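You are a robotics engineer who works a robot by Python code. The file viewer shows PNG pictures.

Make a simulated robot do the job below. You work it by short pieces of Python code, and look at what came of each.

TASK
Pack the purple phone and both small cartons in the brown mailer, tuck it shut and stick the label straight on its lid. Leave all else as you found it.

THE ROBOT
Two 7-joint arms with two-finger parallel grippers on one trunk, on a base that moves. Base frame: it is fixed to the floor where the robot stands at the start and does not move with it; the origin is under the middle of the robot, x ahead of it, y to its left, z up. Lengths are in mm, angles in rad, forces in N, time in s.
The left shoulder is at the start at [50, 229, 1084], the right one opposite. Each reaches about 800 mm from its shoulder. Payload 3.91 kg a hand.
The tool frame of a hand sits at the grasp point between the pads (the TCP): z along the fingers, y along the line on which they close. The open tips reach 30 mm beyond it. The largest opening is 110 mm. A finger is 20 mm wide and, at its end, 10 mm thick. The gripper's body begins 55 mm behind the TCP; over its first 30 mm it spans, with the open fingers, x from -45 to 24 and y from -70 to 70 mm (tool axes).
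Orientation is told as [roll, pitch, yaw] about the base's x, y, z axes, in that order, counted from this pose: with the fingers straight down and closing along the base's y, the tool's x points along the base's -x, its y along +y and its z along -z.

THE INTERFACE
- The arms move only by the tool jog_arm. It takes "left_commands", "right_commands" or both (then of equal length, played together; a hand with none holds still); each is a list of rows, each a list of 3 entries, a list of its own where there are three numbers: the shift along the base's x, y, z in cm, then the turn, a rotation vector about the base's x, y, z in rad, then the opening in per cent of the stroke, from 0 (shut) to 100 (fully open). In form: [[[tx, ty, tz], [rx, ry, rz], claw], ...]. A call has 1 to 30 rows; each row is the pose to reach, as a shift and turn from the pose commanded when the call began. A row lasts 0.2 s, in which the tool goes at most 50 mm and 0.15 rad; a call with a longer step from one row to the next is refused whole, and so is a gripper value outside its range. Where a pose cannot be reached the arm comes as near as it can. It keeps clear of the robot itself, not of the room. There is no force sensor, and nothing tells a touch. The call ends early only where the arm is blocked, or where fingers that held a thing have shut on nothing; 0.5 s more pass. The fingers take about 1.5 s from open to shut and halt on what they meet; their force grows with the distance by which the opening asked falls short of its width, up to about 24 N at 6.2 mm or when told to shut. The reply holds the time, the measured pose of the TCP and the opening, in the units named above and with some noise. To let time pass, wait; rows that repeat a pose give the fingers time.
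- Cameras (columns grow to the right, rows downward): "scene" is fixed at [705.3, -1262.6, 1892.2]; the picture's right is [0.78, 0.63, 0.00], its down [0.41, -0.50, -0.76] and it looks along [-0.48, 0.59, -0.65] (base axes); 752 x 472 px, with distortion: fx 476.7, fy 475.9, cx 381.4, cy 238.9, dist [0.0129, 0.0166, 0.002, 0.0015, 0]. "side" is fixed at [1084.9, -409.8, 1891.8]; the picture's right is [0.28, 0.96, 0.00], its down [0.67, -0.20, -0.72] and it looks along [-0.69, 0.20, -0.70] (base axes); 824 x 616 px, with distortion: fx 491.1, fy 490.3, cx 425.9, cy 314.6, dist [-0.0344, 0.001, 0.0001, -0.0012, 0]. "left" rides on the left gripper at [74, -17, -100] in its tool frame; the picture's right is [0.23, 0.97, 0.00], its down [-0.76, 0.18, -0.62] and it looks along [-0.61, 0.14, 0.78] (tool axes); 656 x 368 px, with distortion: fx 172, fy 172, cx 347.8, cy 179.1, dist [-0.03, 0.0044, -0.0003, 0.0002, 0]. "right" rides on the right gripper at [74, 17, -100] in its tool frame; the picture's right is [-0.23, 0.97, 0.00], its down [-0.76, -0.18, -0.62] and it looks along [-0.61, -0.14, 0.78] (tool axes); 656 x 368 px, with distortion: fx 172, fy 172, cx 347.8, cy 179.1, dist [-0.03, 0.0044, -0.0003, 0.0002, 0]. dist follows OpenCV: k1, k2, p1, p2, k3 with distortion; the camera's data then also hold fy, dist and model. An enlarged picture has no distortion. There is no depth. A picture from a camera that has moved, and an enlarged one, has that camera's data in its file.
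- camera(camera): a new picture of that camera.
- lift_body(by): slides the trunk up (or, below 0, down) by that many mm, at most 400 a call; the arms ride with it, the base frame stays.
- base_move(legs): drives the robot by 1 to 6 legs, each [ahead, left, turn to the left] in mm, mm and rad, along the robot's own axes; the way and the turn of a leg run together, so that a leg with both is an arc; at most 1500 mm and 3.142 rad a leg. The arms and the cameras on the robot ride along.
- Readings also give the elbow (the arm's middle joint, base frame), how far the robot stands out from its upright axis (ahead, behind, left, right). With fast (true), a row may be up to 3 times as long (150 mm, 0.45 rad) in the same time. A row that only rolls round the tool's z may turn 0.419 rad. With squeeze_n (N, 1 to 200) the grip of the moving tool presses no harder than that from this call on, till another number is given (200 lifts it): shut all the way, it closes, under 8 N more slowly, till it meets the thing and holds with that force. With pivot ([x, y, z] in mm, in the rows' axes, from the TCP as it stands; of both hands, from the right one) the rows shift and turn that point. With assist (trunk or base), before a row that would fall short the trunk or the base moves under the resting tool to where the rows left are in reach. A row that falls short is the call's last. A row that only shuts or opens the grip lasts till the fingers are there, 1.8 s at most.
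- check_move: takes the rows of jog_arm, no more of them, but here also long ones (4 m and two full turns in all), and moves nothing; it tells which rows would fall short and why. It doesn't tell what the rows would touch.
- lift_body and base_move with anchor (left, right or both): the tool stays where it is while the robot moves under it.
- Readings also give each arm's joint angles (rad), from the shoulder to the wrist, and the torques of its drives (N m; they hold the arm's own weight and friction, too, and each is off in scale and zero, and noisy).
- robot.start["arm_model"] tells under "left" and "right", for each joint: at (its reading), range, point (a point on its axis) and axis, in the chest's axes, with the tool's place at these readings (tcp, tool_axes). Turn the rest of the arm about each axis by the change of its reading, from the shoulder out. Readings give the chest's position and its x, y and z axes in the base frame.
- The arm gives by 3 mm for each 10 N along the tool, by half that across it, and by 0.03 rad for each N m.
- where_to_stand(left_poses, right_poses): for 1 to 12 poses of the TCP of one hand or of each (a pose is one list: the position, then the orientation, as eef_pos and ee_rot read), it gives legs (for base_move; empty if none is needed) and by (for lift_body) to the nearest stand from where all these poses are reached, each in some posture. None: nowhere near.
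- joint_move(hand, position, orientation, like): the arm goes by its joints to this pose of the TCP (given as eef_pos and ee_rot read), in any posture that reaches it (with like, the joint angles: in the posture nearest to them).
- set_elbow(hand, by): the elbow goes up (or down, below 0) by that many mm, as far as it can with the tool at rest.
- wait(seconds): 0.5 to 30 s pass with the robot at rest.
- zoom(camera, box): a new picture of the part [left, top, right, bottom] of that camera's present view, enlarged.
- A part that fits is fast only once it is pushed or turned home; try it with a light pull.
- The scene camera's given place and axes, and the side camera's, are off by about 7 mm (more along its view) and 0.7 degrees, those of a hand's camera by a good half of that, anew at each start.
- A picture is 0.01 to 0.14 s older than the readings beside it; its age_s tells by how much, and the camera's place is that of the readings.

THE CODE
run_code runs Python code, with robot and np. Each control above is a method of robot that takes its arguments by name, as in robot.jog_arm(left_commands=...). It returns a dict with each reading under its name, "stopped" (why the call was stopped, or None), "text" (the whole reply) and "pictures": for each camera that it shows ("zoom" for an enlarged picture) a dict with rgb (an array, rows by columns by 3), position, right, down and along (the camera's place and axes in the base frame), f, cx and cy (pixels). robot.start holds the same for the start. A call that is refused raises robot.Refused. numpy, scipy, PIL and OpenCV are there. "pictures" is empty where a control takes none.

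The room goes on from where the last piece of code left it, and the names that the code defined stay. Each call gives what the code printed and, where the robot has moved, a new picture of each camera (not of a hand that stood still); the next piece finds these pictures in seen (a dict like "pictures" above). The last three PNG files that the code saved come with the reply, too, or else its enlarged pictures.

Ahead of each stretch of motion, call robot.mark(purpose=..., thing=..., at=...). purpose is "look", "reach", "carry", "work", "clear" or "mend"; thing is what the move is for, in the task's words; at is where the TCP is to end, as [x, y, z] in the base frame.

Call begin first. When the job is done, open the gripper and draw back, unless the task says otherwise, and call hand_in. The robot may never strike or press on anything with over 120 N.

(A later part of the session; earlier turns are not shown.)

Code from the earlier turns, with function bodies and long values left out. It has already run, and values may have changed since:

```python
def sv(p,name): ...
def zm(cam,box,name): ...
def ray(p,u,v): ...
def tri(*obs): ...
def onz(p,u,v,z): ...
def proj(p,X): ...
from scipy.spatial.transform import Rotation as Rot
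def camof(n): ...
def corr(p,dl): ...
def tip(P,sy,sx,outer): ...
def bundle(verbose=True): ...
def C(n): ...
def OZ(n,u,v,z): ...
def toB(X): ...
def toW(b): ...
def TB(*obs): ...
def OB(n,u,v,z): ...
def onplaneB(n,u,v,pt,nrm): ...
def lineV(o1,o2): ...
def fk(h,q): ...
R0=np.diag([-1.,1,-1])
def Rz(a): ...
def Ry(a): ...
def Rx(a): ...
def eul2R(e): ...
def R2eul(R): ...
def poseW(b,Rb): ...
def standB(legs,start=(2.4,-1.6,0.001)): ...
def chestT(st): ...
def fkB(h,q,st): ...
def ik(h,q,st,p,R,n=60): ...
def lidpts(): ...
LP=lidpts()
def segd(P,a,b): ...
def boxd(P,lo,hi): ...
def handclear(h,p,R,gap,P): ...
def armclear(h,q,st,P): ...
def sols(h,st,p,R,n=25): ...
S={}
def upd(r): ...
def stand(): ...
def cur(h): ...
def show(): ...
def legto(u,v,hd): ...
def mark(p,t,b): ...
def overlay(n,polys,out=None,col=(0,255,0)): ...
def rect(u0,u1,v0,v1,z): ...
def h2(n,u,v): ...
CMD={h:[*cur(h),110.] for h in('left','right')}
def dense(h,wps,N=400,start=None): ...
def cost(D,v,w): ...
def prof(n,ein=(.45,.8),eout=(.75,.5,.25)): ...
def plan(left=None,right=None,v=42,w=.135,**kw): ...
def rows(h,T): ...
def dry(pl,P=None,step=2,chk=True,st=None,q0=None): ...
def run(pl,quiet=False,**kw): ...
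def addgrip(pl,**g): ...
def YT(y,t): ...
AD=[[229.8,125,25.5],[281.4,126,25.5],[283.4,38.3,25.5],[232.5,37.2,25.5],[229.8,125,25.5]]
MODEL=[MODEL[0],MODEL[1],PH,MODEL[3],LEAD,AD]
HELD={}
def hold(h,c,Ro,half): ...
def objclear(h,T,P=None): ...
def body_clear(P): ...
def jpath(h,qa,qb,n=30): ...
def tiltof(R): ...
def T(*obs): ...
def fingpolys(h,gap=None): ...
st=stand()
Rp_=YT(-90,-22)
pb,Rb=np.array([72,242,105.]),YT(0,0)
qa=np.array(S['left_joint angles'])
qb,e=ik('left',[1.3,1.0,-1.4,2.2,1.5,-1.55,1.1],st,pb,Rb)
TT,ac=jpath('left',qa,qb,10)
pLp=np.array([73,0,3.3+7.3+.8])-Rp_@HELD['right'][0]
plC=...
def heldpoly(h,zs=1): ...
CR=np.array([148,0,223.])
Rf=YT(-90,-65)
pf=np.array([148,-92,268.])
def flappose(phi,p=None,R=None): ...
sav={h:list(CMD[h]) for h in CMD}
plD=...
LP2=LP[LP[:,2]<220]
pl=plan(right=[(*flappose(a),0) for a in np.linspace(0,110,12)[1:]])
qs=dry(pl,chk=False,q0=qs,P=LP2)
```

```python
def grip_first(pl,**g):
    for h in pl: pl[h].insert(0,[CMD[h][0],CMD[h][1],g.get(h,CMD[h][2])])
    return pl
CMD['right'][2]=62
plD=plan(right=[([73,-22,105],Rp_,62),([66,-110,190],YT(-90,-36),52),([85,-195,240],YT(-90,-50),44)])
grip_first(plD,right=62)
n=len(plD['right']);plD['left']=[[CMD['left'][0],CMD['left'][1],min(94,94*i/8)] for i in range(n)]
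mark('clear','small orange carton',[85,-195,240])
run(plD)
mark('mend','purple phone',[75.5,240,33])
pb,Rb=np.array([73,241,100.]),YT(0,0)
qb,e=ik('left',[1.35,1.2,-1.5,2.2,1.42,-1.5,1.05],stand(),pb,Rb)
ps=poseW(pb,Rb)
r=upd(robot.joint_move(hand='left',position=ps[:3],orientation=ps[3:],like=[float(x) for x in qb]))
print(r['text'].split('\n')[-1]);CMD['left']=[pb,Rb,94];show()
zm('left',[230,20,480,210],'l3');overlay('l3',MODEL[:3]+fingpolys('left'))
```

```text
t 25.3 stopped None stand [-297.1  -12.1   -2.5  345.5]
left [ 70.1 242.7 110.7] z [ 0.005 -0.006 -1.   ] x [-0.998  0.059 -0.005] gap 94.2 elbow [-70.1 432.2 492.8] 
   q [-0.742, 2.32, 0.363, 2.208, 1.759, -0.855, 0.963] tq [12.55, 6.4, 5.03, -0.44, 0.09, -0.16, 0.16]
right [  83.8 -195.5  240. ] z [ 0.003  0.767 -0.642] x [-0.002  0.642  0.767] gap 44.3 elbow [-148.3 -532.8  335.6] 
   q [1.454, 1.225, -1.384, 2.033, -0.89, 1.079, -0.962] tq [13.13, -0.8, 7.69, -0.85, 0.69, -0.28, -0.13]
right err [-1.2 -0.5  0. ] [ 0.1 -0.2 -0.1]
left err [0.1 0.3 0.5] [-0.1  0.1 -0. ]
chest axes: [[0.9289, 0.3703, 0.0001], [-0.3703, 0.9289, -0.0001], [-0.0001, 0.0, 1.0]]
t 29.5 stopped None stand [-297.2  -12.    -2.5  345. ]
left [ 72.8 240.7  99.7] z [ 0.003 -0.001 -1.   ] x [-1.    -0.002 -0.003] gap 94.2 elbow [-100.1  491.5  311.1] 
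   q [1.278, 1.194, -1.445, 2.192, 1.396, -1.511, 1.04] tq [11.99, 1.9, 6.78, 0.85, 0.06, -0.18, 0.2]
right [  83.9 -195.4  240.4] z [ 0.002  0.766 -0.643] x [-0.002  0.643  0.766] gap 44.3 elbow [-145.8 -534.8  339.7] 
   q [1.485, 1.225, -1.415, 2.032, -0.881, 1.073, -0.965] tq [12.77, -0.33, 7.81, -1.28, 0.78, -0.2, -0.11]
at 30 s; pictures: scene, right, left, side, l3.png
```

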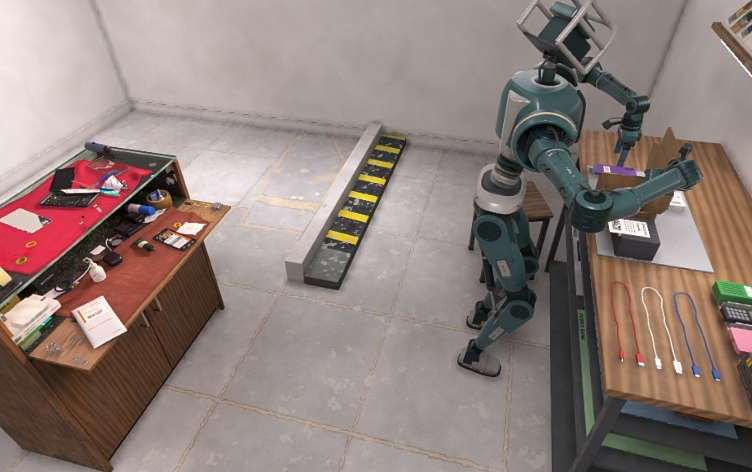

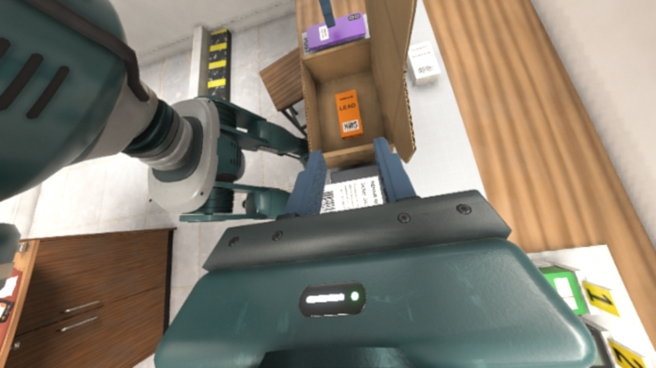

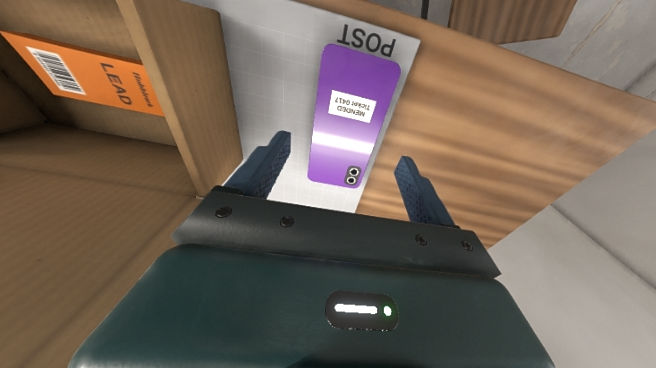

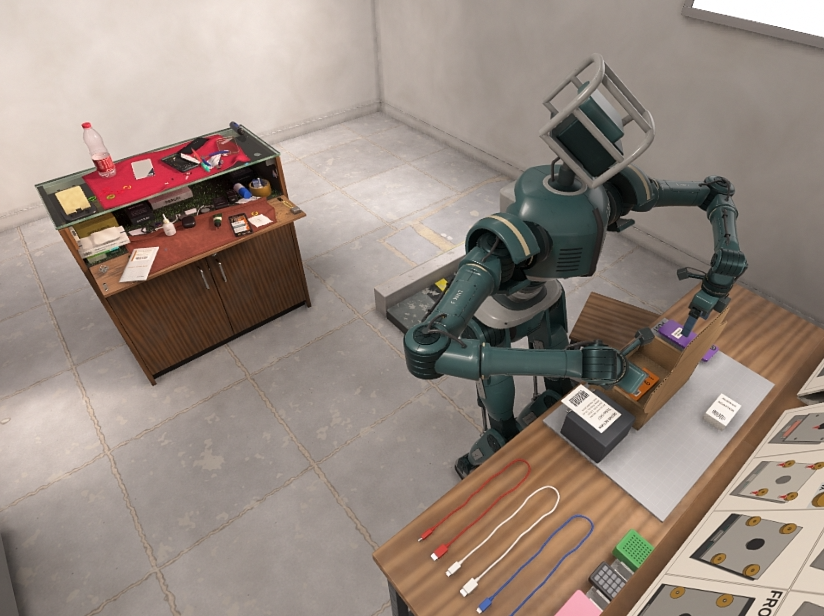

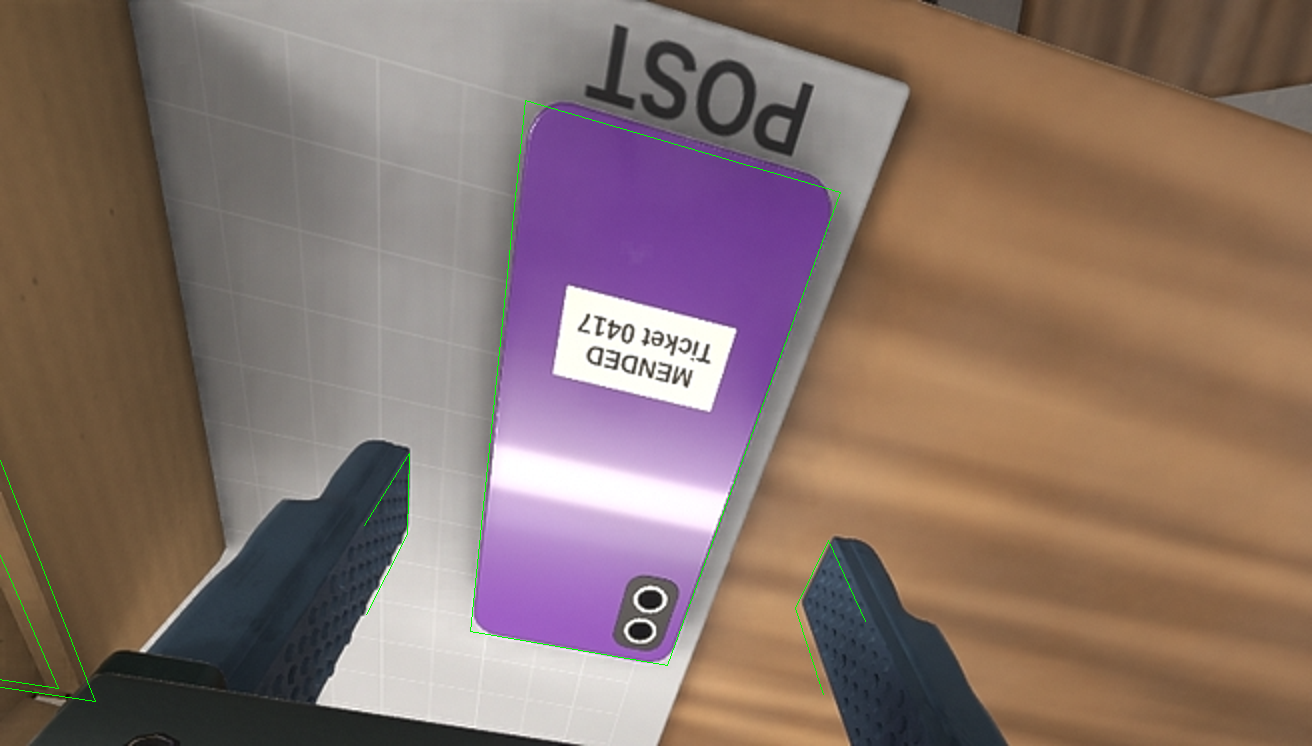

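```python
pl=plan(left=[([76,239.7,60],R0,90),([76,239.7,33.5],R0,86)],v=25)
addgrip(pl,left=0)
mark('mend','purple phone',[76,239.7,33.5])
run(pl,squeeze_n=200)
zm('right',[285,0,395,62],'r5');overlay('r5',MODEL[:3]+fingpolys('left'))
zm('side',[655,305,715,360],'d5');overlay('d5',MODEL[:3]+fingpolys('left'))
p=cur('left')[0];hold('left',[75.7,p[1],16.2],np.eye(3),[75,36,4.6])
pPh=np.array([75.5,0,3.3+14.6+4.6+.8])-YT(-90,0)@HELD['left'][0];print(pPh)
plP=plan(left=[([72,239,85],YT(-6,0),0),([50,205,140],YT(-45,0),0),([58,110,145],YT(-80,0),0),([73,15,125],YT(-90,0),0),(pPh+[0,0,40],YT(-90,0),0),(pPh,YT(-90,0),0)],v=36,w=.125,ein=(.2,.45,.75),eout=(.75,.55,.35,.15))
dry(plP,chk=False);print(objclear('left',plP['left']))
```

```text
t 31.7 stopped None stand [-297.1  -12.1   -2.5  345. ]
left [ 76.2 240.1  34. ] z [ 0.001 -0.001 -1.   ] x [-1.    -0.002 -0.001] gap 71.6 elbow [-91.5 482.1 287.6] 
   q [1.145, 1.145, -1.511, 2.107, 1.248, -1.379, 1.033] tq [12.14, 3.83, 6.42, 1.45, 0.09, -0.15, 0.16]
right [  83.9 -195.5  240.3] z [ 0.002  0.766 -0.643] x [-0.002  0.643  0.766] gap 44.3 elbow [-145.8 -534.8  339.7] 
   q [1.484, 1.227, -1.415, 2.032, -0.881, 1.073, -0.965] tq [12.95, -0.44, 7.93, -1.56, 0.84, -0.28, -0.13]
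left err [0.2 0.4 0.5] [-0.1 -0.1  0.1]
[75.48126972 -0.54738037 41.09945169]
left 21 rows
  1 [ 75 240  57] q [ 1.19  1.16 -1.49  2.14  1.3  -1.43  1.  ] e0 el [-93 485 294] arm 74 {'body': 49, 'wrist': 49, 'cam': 102, 'fing': 83}
  3 [ 67 236 103] q [ 1.28  1.19 -1.43  2.21  1.41 -1.53  0.84] e0 el [-96 489 309] arm 105 {'body': 51, 'wrist': 58, 'cam': 112, 'fing': 85}
  5 [ 57 226 127] q [ 1.33  1.18 -1.41  2.26  1.46 -1.58  0.65] e0 el [-91 487 315] arm 116 {'body': 57, 'wrist': 70, 'cam': 123, 'fing': 92}
  7 [ 51 210 138] q [ 1.36  1.14 -1.4   2.29  1.49 -1.61  0.47] e0 el [-80 481 317] arm 111 {'body': 53, 'wrist': 74, 'cam': 126, 'fing': 82}
  9 [ 51 188 142] q [ 1.38  1.06 -1.4   2.29  1.5  -1.63  0.3 ] e0 el [-59 467 315] arm 97 {'body': 42, 'wrist': 70, 'cam': 116, 'fing': 64}
  11 [ 54 153 144] q [ 1.39  0.93 -1.41  2.26  1.5  -1.65  0.16] e0 el [-27 441 312] arm 78 {'body': 27, 'wrist': 57, 'cam': 102, 'fing': 42}
  13 [ 60  94 144] q [ 1.41  0.71 -1.43  2.17  1.49 -1.67  0.05] e0 el [ 16 390 307] arm 62 {'body': 23, 'wrist': 40, 'cam': 73, 'fing': 36}
  15 [ 71  25 130] q [ 1.4   0.47 -1.47  2.    1.44 -1.65  0.  ] e0 el [ 50 325 299] arm 46 {'body': 14, 'wrist': 28, 'cam': 56, 'fing': 60}
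  17 [75 -1 78] q [ 1.32  0.38 -1.55  1.9   1.33 -1.57 -0.01] e0 el [ 53 299 272] arm 34 {'body': 10, 'wrist': 24, 'cam': 52, 'fing': 58}
  19 [75 -1 46] q [ 1.27  0.38 -1.6   1.87  1.26 -1.52 -0.02] e0 el [ 49 298 257] arm 34 {'body': 10, 'wrist': 24, 'cam': 52, 'fing': 58}
  20 [75 -1 41] q [ 1.26  0.38 -1.61  1.86  1.25 -1.51 -0.03] e0 el [ 48 298 255] arm 34 {'body': 10, 'wrist': 24, 'cam': 52, 'fing': 58}
[91, 84, 61, 42, 34, 35, 30, 22, 21, 25, 29, 34, 39, 42, 38, 31, 29, 36, 39, 42, 45]
at 32 s; pictures: scene, left, side, r5.png, d5.png
```

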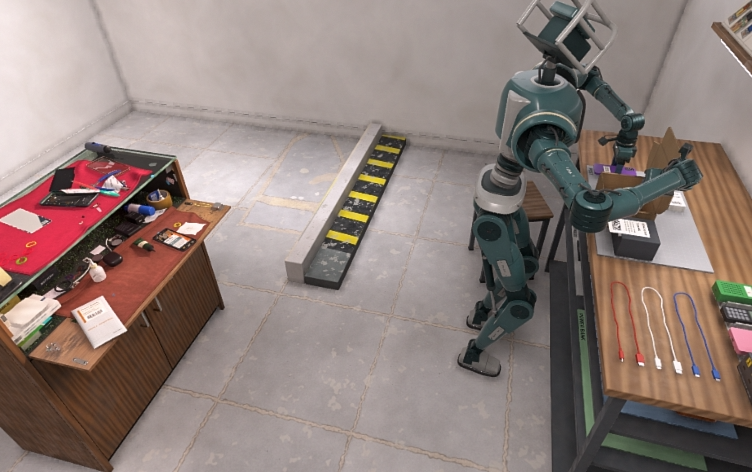

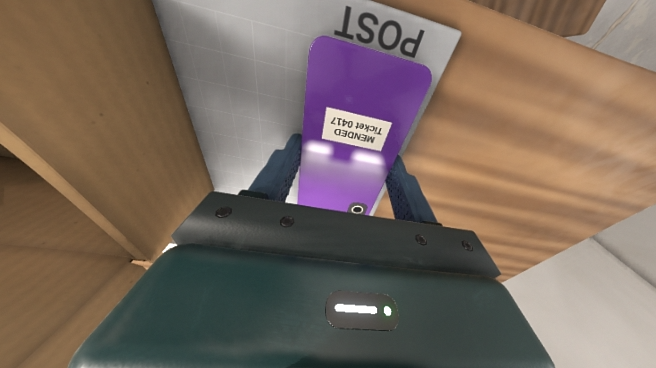

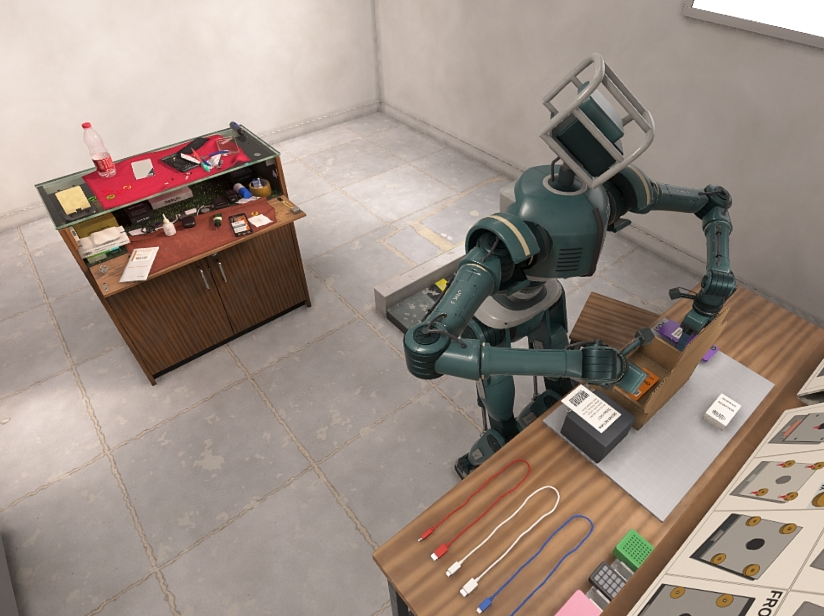

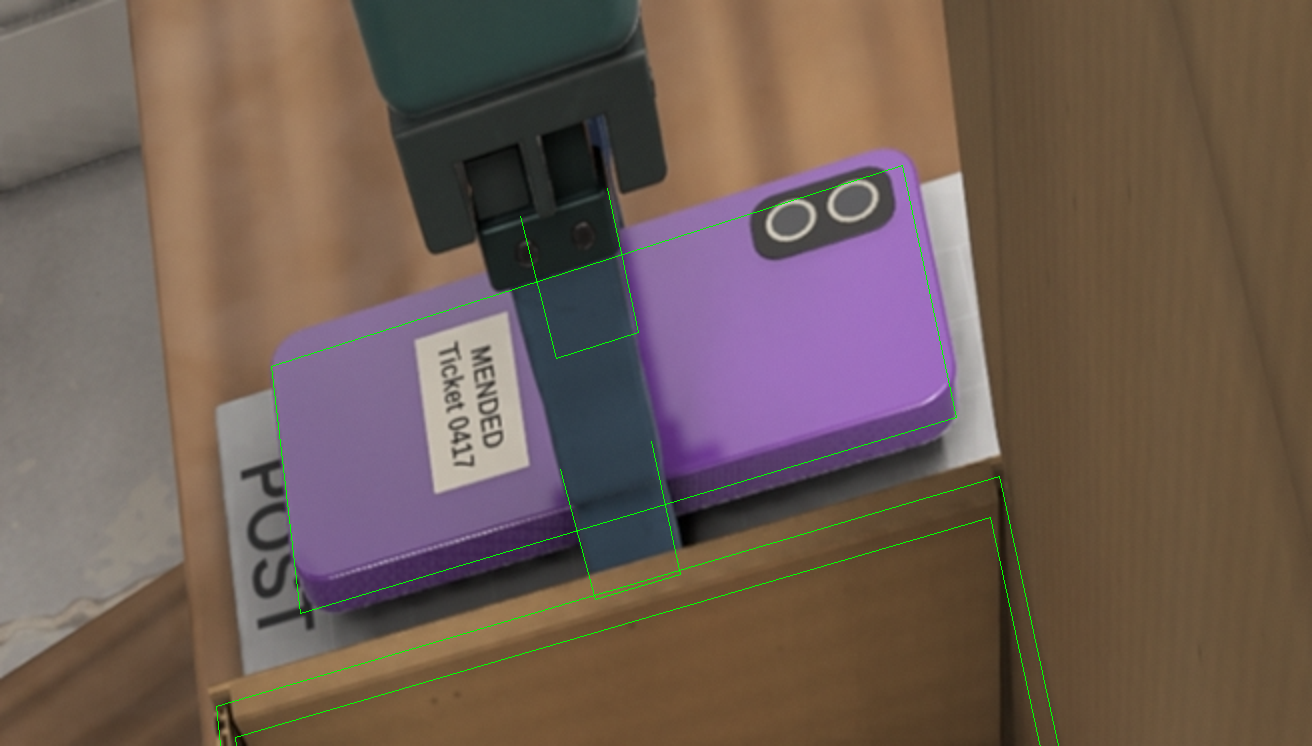

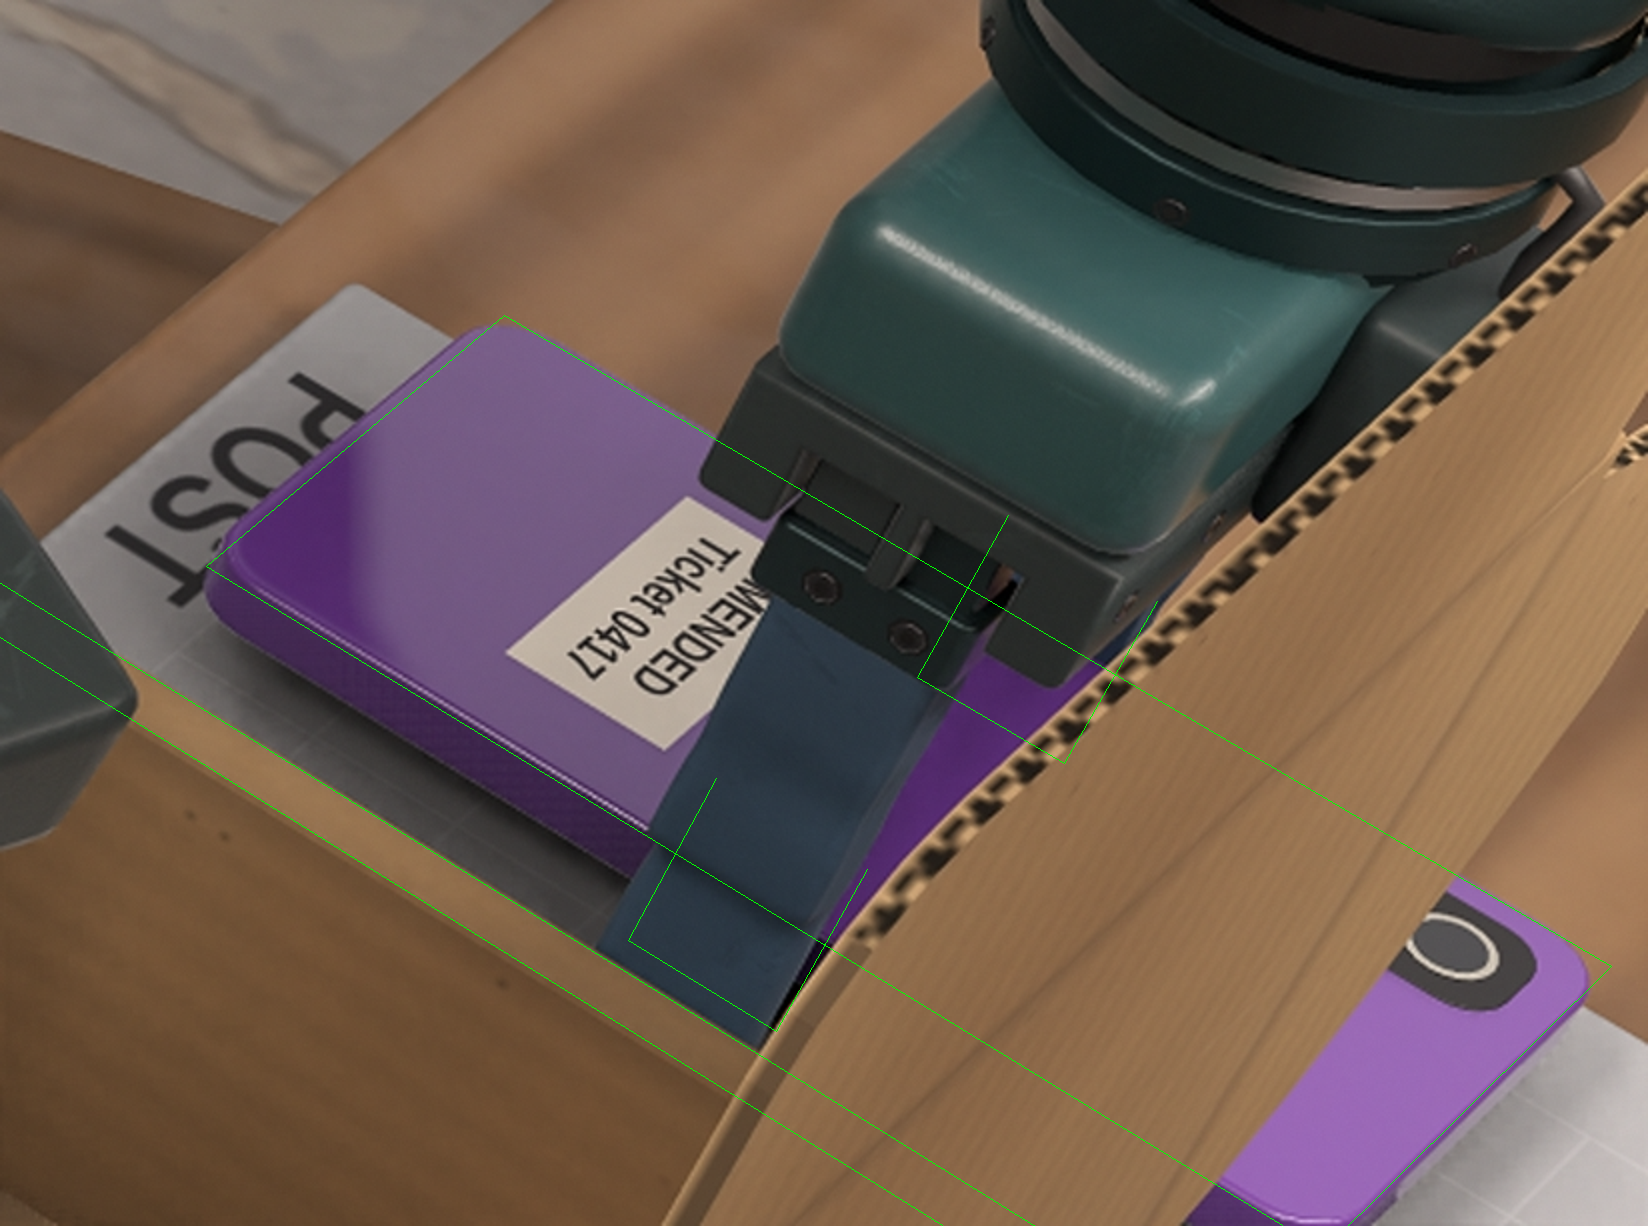

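```python
def purple(im):
    a=im.astype(int);return (a[...,2]>a[...,1]+35)&(a[...,0]>a[...,1]+15)
m0=purple(seen['left']['rgb'])
mark('carry','purple phone',pPh)
r=run(plan(left=[([75.5,239.7,58],YT(0,0),0)],v=22,ein=(.3,.6),eout=(.5,)),quiet=True)
m1=purple(r['pictures']['left']['rgb']);iou=(m0&m1).sum()/(m0|m1).sum();print(iou,S['left_finger_gap'],np.where(m0[:,330:420].sum(1)>20)[0].min(),np.where(m1[:,330:420].sum(1)>20)[0].min())
assert iou>.85 and S['left_finger_gap']>70.5
plP=plan(left=[([70,238,95],YT(-10,0),0),([50,205,140],YT(-45,0),0),([58,110,145],YT(-80,0),0),([73,15,125],YT(-90,0),0),(pPh+[0,0,40],YT(-90,0),0),(pPh,YT(-90,0),0)],v=36,w=.125,ein=(.45,.75),eout=(.75,.55,.35,.15))
run(plP)
zm('left',[130,0,550,240],'l6');overlay('l6',MODEL[:2]+[heldpoly('left'),rect(3,145,-108.5,108.5,3)]+fingpolys('left'))
zm('right',[285,40,425,165],'r6')
print(np.round(heldpoly('left',-1),1))
```

```text
Traceback (most recent call last):
  File "code33", line 7, in <module>
    m1=purple(r['pictures']['left']['rgb']);iou=(m0&m1).sum()/(m0|m1).sum();print(iou,S['left_finger_gap'],np.where(m0[:,330:420].sum(1)>20)[0].min(),np.where(m1[:,330:420].sum(1)>20)[0].min())
              ~~~~~~~~~~~~~^^^^^^^^
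KeyError: 'left'
at 33 s; pictures: scene, left, side
```

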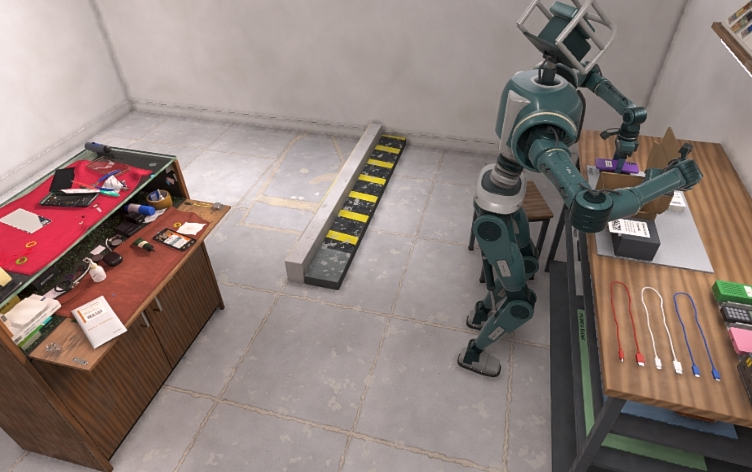

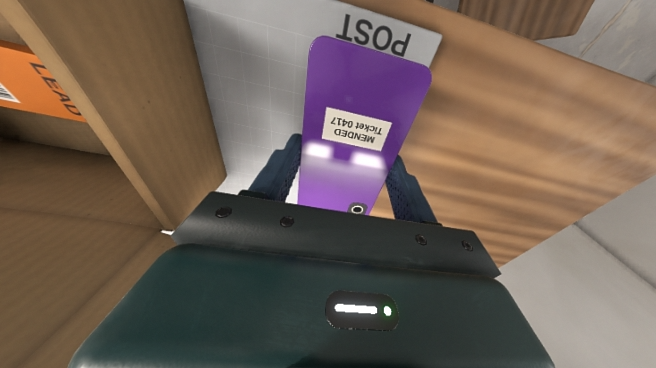

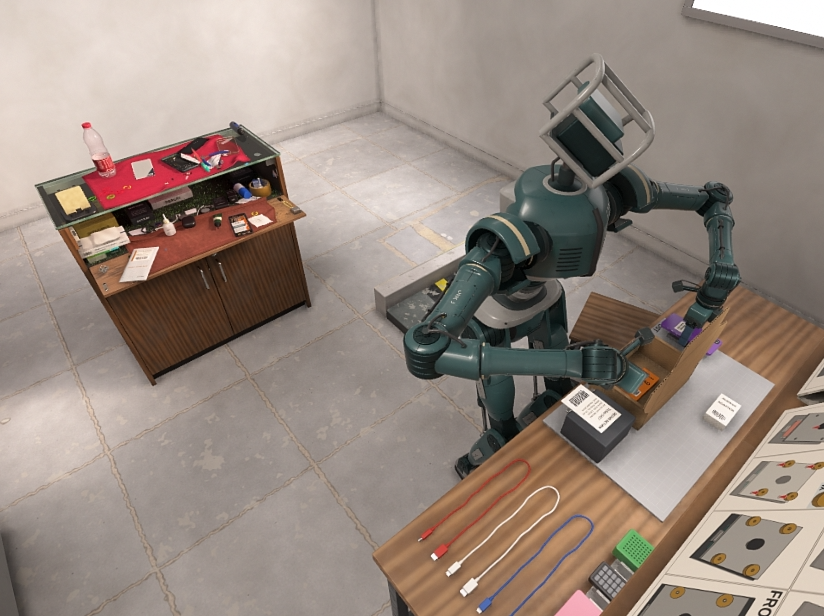

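```python
mark('carry','purple phone',pPh)
plP=plan(left=[([70,238,95],YT(-10,0),0),([50,205,140],YT(-45,0),0),([58,110,145],YT(-80,0),0),([73,15,125],YT(-90,0),0),(pPh+[0,0,40],YT(-90,0),0),(pPh,YT(-90,0),0)],v=36,w=.125,ein=(.45,.75),eout=(.75,.55,.35,.15))
run(plP)
zm('left',[130,0,550,240],'l6');overlay('l6',MODEL[:2]+[heldpoly('left'),rect(3,145,-108.5,108.5,3)]+fingpolys('left'))
zm('right',[285,0,425,165],'r6')
print(np.round(heldpoly('left',-1),1))
```

```text
t 37.0 stopped None stand [-297.1  -11.1   -2.5  344.9]
left [76.4 -1.8 40.4] z [-0.001 -0.005 -1.   ] x [-0.005  1.    -0.005] gap 71.6 elbow [ 50.3 297.2 254.6] 
   q [1.276, 0.377, -1.618, 1.861, 1.264, -1.497, -0.021] tq [17.45, -1.56, 7.51, 1.61, 0.06, -0.13, 0.14]
right [  84.  -195.5  240.3] z [ 0.002  0.766 -0.643] x [-0.002  0.643  0.766] gap 44.3 elbow [-145.5 -530.7  335.1] 
   q [1.487, 1.225, -1.414, 2.032, -0.88, 1.077, -0.963] tq [12.64, -0.49, 7.9, -1.11, 0.82, -0.23, -0.13]
left err [ 0.9 -1.3 -0.7] [-0.3  0.1  0.3]
[[112.6 -76.3  18.3]
 [ 40.6 -76.5  18.3]
 [ 40.2  73.5  17.7]
 [112.2  73.7  17.7]
 [112.6 -76.3  18.3]]
at 37 s; pictures: scene, left, side, l6.png, r6.png
```

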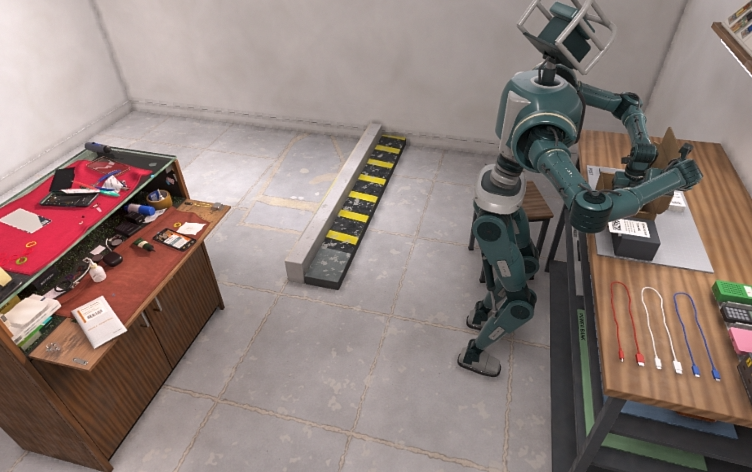

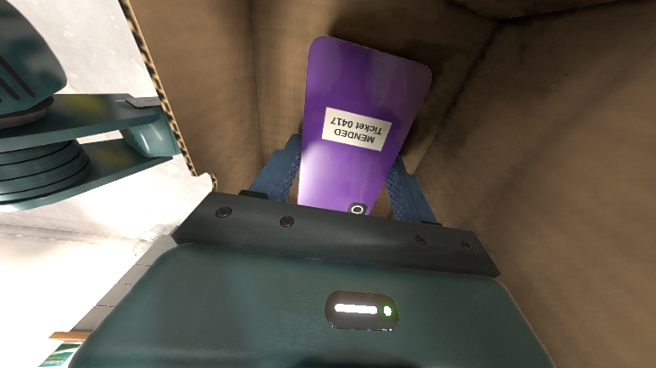

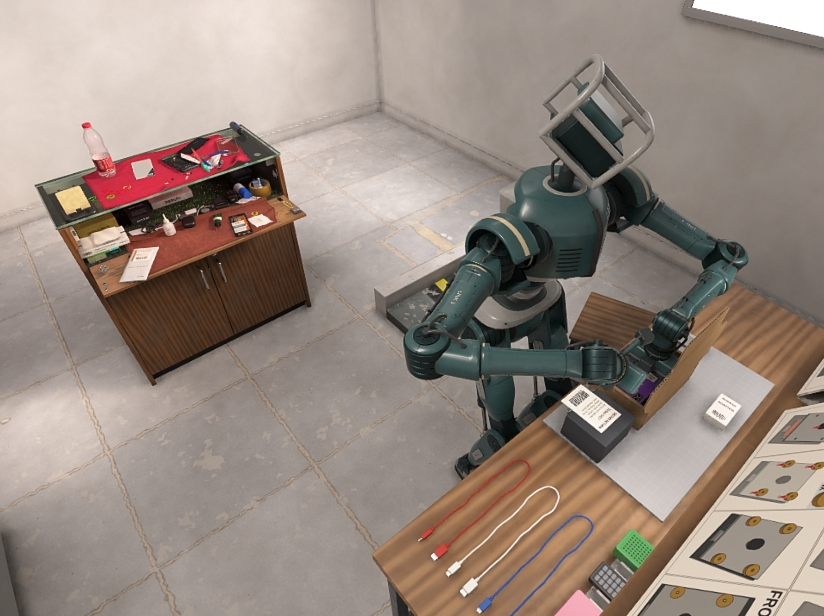

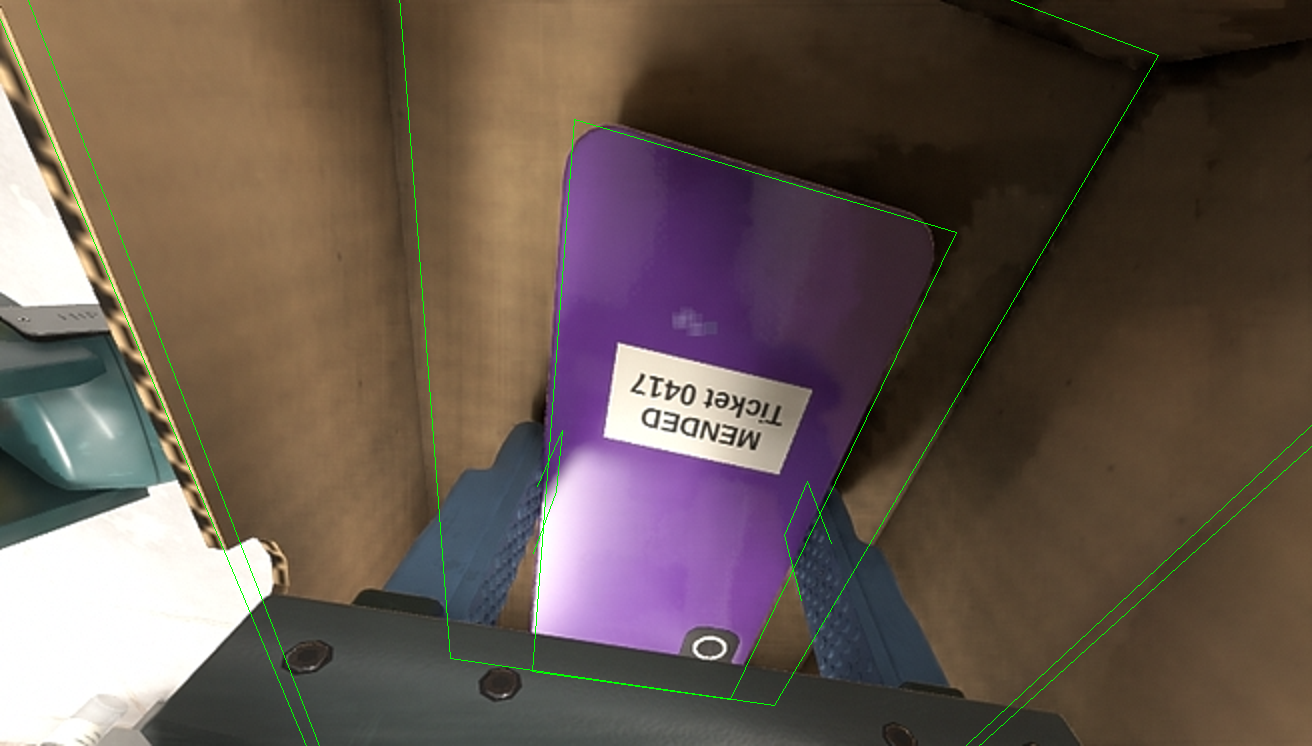

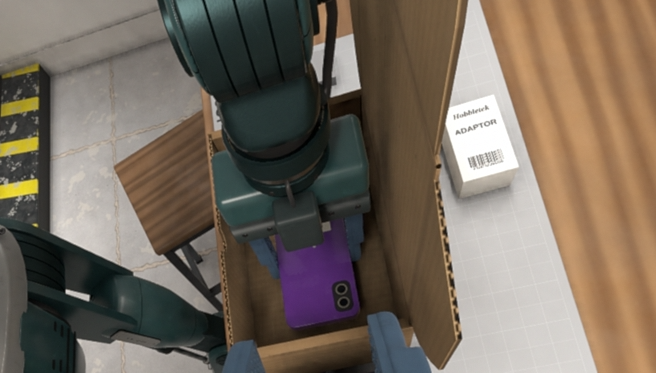

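```python
Ra=YT(-88.5,22);pAd=np.array([256.8,81.6,15])-20*Ra[:,2];print(pAd)
CMD['left'][2]=86
plE=plan(left=[([73,8,95],YT(-90,2),84),([62,100,175],YT(-90,10),74),([85,205,240],YT(-90,17),70),([160,225,250],YT(-89,21),70),([240,190,205],Ra,70),(pAd+[0,12,65],Ra,70),(pAd+[0,0,1],Ra,68)])
dry(plE,step=1);
```

```text
[256.60387885  89.0895645   33.54367709]
left 19 rows
  0 [75  1 60] q [ 1.3   0.39 -1.59  1.89  1.3  -1.52 -0.02] e0 el [ 51 302 267] arm 35 {'body': 11, 'wrist': 25, 'cam': 53, 'fing': 16}
  1 [73  7 92] q [ 1.35  0.43 -1.54  1.95  1.36 -1.55 -0.01] e0 el [ 51 313 281] arm 37 {'body': 12, 'wrist': 26, 'cam': 54, 'fing': 16}
  2 [ 69  30 126] q [ 1.39  0.53 -1.47  2.05  1.43 -1.57 -0.02] e0 el [ 42 343 296] arm 46 {'body': 17, 'wrist': 31, 'cam': 59, 'fing': 22}
  3 [ 64  63 150] q [ 1.41  0.67 -1.41  2.14  1.5  -1.56 -0.08] e0 el [ 22 383 306] arm 61 {'body': 21, 'wrist': 35, 'cam': 63, 'fing': 30}
  4 [ 62  98 173] q [ 1.42  0.82 -1.35  2.2   1.58 -1.55 -0.16] e0 el [ -5 420 316] arm 78 {'body': 23, 'wrist': 39, 'cam': 75, 'fing': 34}
  5 [ 64 132 197] q [ 1.44  0.96 -1.28  2.22  1.68 -1.56 -0.27] e0 el [-34 450 325] arm 106 {'body': 25, 'wrist': 54, 'cam': 97, 'fing': 33}
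  6 [ 70 167 218] q [ 1.46  1.08 -1.23  2.2   1.77 -1.57 -0.4 ] e0 el [-64 473 333] arm 138 {'body': 52, 'wrist': 81, 'cam': 126, 'fing': 28}
  7 [ 82 201 238] q [ 1.47  1.18 -1.18  2.13  1.85 -1.59 -0.54] e0 el [-89 488 338] arm 173 {'body': 83, 'wrist': 112, 'cam': 158, 'fing': 27}
  8 [117 219 247] q [ 1.47  1.16 -1.17  1.98  1.87 -1.6  -0.67] e0 el [-85 486 338] arm 189 {'body': 93, 'wrist': 125, 'cam': 171, 'fing': 40}
  9 [158 225 250] q [ 1.47  1.09 -1.18  1.8   1.86 -1.61 -0.75] e0 el [-65 474 337] arm 197 {'body': 101, 'wrist': 132, 'cam': 176, 'fing': 52}
  10 [197 217 240] q [ 1.47  0.98 -1.2   1.65  1.82 -1.6  -0.81] e0 el [-40 455 333] arm 191 {'body': 96, 'wrist': 128, 'cam': 169, 'fing': 33}
  11 [229 201 219] q [ 1.45  0.88 -1.23  1.52  1.77 -1.57 -0.86] e0 el [-17 434 325] arm 177 {'body': 84, 'wrist': 120, 'cam': 156, 'fing': 33}
  12 [245 177 191] q [ 1.41  0.8  -1.25  1.46  1.73 -1.51 -0.86] e0 el [ -1 416 315] arm 151 {'body': 58, 'wrist': 103, 'cam': 132, 'fing': 47}
  13 [251 148 162] q [ 1.37  0.73 -1.28  1.43  1.69 -1.44 -0.83] e0 el [ 11 398 303] arm 121 {'body': 41, 'wrist': 81, 'cam': 105, 'fing': 53}
  14 [255 120 132] q [ 1.33  0.66 -1.31  1.4   1.64 -1.38 -0.81] e0 el [ 20 380 290] arm 96 {'body': 43, 'wrist': 66, 'cam': 84, 'fing': 57}
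  15 [257 100  96] q [ 1.28  0.61 -1.34  1.36  1.6  -1.31 -0.81] e0 el [ 25 366 274] arm 65 {'body': 45, 'wrist': 59, 'cam': 76, 'fing': 58}
  16 [257  93  65] q [ 1.24  0.58 -1.36  1.33  1.58 -1.26 -0.83] e0 el [ 26 358 260] arm 44 {'body': 45, 'wrist': 59, 'cam': 72, 'fing': 59}
  17 [257  90  45] q [ 1.21  0.56 -1.37  1.3   1.56 -1.22 -0.85] e0 el [ 25 353 252] arm 32 {'body': 45, 'wrist': 59, 'cam': 73, 'fing': 59}
  18 [257  89  35] q [ 1.19  0.55 -1.38  1.28  1.55 -1.21 -0.86] e0 el [ 25 351 247] arm 26 {'body': 45, 'wrist': 58, 'cam': 75, 'fing': 59}
every row is in reach
at 37 s; pictures: scene, side
```

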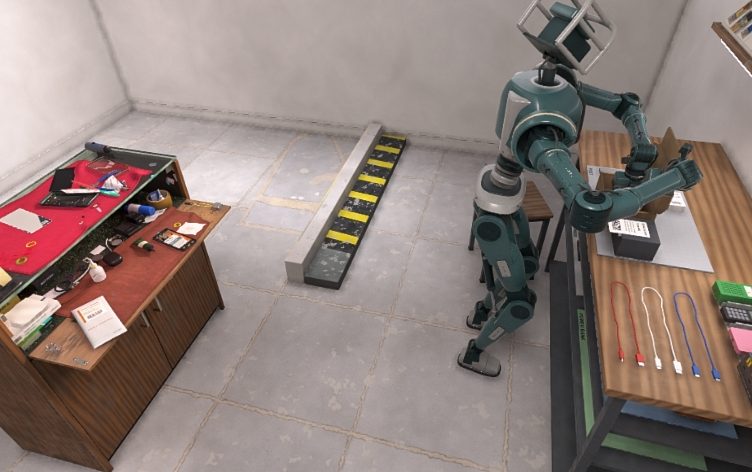

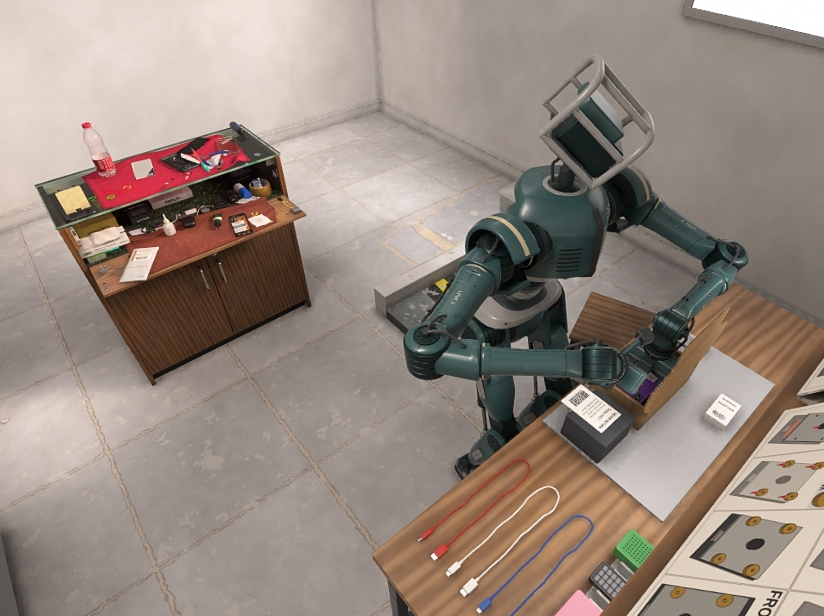

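```python
Ra=YT(-88.5,25);pAd=np.array([256.8,81.6,15.5])-20*Ra[:,2]
plE=plan(left=[([73,8,95],YT(-90,2),86),([62,100,175],YT(-90,10),74),([85,205,240],YT(-90,18),70),([160,225,250],YT(-89,23),70),([240,190,205],Ra,70),(pAd+[0,12,65],Ra,70),(pAd+[0,0,1],Ra,70)])
mark('clear','purple phone',[73,8,95])
run({'left':[[CMD['left'][0],CMD['left'][1],86]]},quiet=True)
assert S['left_finger_gap']>82
mark('reach','small white carton',pAd)
run(plE)
zm('left',[130,0,550,240],'l7');overlay('l7',[AD]+fingpolys('left'))
zm('right',[285,30,425,165],'r7')
```

```text
t 42.0 stopped None stand [-297.3  -11.6   -2.5  346.9]
left [256.6  88.8  34.1] z [ 0.01  -0.419 -0.908] x [-0.02   0.908 -0.419] gap 70.1 elbow [ 20.7 354.8 245.7] 
   q [1.175, 0.571, -1.367, 1.281, 1.592, -1.171, -0.894] tq [19.25, 1.66, 6.95, 1.66, 0.22, 0.09, 0.21]
right [  83.8 -195.5  240.3] z [ 0.002  0.766 -0.643] x [-0.002  0.643  0.766] gap 44.3 elbow [-146.1 -533.7  339.1] 
   q [1.484, 1.227, -1.417, 2.032, -0.883, 1.072, -0.967] tq [12.59, 0.12, 8.24, -1.24, 0.84, -0.19, -0.11]
left err [ 0.1 -1.2 -0.5] [ 0.2 -0.  -0.2]
at 42 s; pictures: scene, left, side, l7.png, r7.png
```

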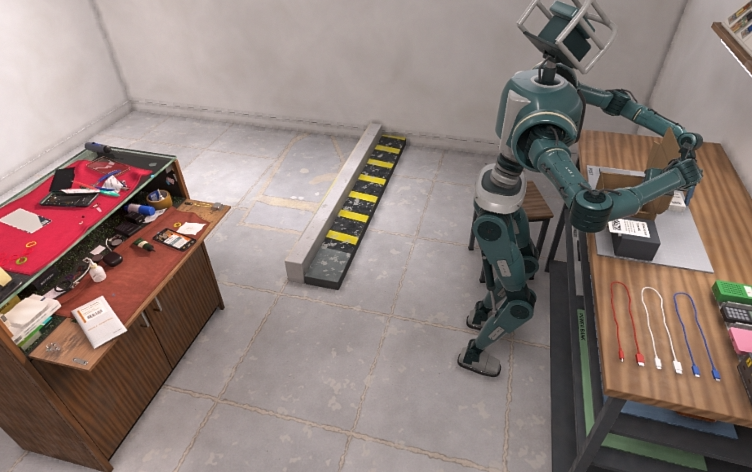

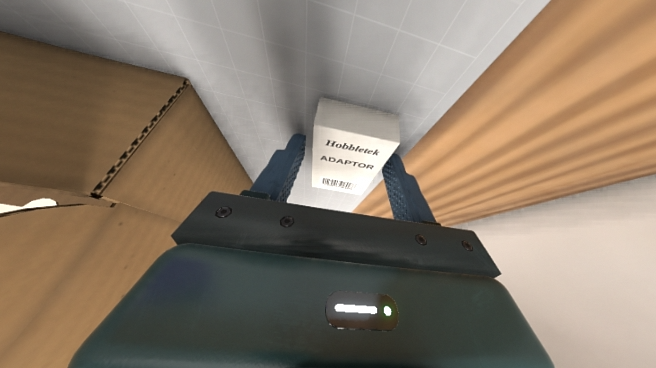

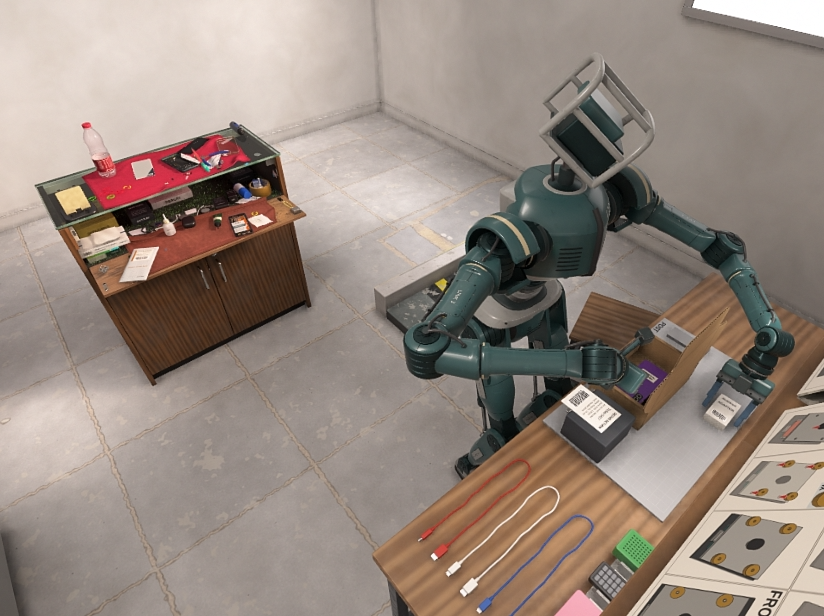

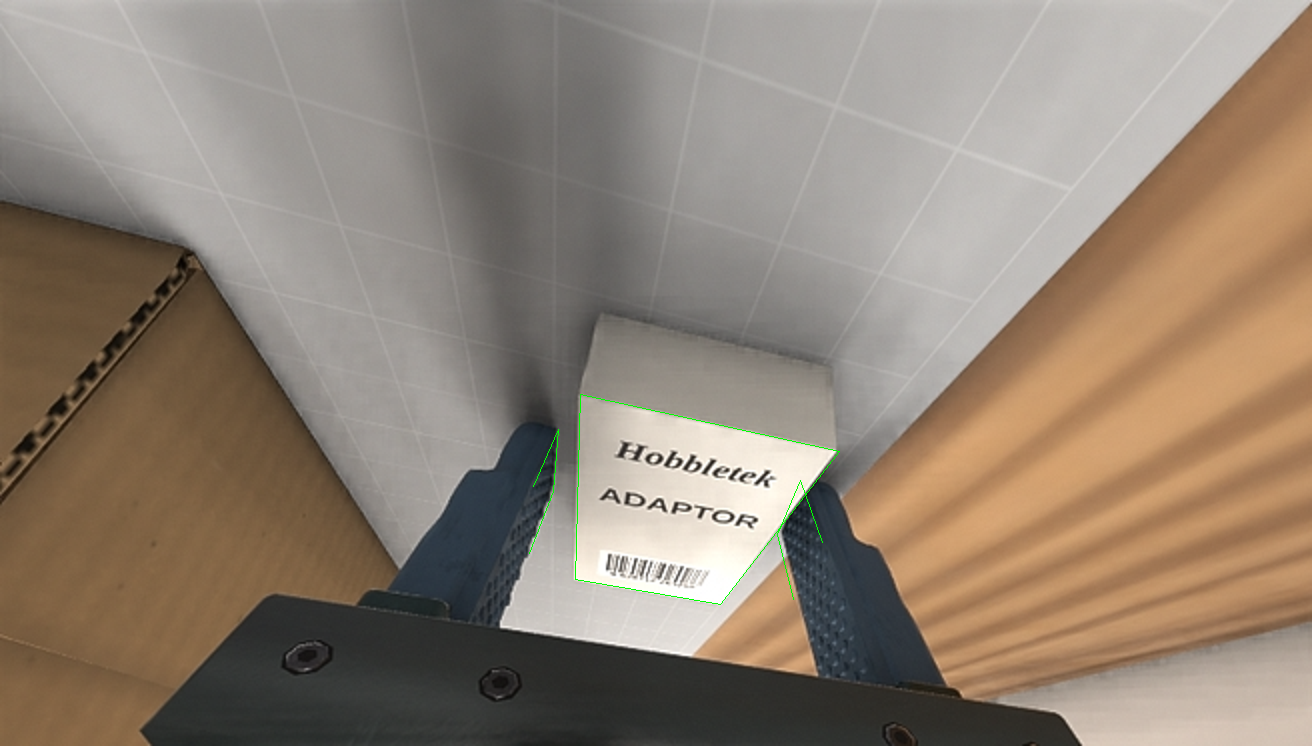

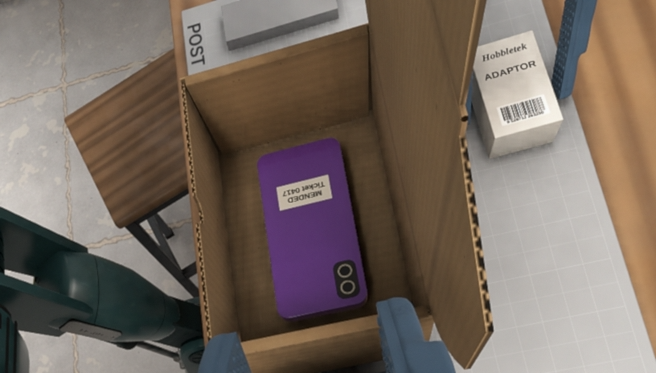

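```python
hold('left',[256.7,81.6,12.75],Rz(1.5),[25.7,44,12.75])
Rq=YT(-90,25);pq=np.array([75.5,8,27.1+12.75+.8])-Rq@HELD['left'][0];print(pq)
CMD['left'][2]=0
plF=plan(left=[(pAd+[0,12,65],Ra,0),([240,195,205],Ra,0),([158,240,250],YT(-89,25),0),([78,205,235],Rq,0),([64,95,175],Rq,0),(pq+[-1,3,50],Rq,0),(pq,Rq,0)],v=38,ein=(.3,.55,.8),eout=(.75,.55,.35,.15))
oc=objclear('left',plF['left']);hc=[int(min(handclear('left',p,R,55,LP).values())) for p,R,g in plF['left']];print(oc,hc)
assert min(oc)>12 and min(hc)>8
mark('reach','small white carton',pAd)
run({'left':[[CMD['left'][0],CMD['left'][1],0]]},quiet=True,squeeze_n=18);print(S['left_finger_gap'])
assert 47<S['left_finger_gap']<54
mark('carry','small white carton',pq)
run(plF)
print(np.round(heldpoly('left',-1),1))
zm('left',[130,0,550,240],'l8');overlay('l8',MODEL[:2]+[heldpoly('left')]+fingpolys('left'))
zm('right',[285,30,425,165],'r8')
```

```text
[75.61660797 15.32756963 61.96835912]
[91, 84, 82, 80, 77, 73, 66, 45, 24, 28, 20, 37, 50, 55, 57, 56, 42, 48, 47, 47, 49, 49] [44, 45, 44, 44, 41, 51, 50, 38, 46, 60, 47, 37, 34, 39, 24, 21, 18, 12, 11, 10, 10, 10]
51.4
t 47.9 stopped None stand [-297.1  -11.6   -2.5  346.8]
left [76.5 14.8 61.8] z [-0.004 -0.42  -0.908] x [-0.001  0.908 -0.42 ] gap 51.4 elbow [  2.1 385.  242.3] 
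   q [1.138, 0.684, -1.466, 2.035, 1.29, -1.14, -0.213] tq [14.82, 0.62, 7.15, 2.14, 0.1, 0.27, 0.21]
right [  84.  -195.5  240.3] z [ 0.002  0.766 -0.643] x [-0.002  0.643  0.766] gap 44.3 elbow [-146.1 -533.7  339.1] 
   q [1.484, 1.227, -1.417, 2.032, -0.883, 1.072, -0.967] tq [12.68, -0.49, 8.07, -0.81, 0.83, -0.26, -0.14]
left err [ 0.9 -0.6 -0.2] [ 0.2  0.3 -0. ]
[[101.8  51.6  27.5]
 [102.1 -36.4  27.6]
 [ 50.7 -36.6  27.9]
 [ 50.4  51.4  27.8]
 [101.8  51.6  27.5]]
at 48 s; pictures: scene, left, side, l8.png, r8.png
```

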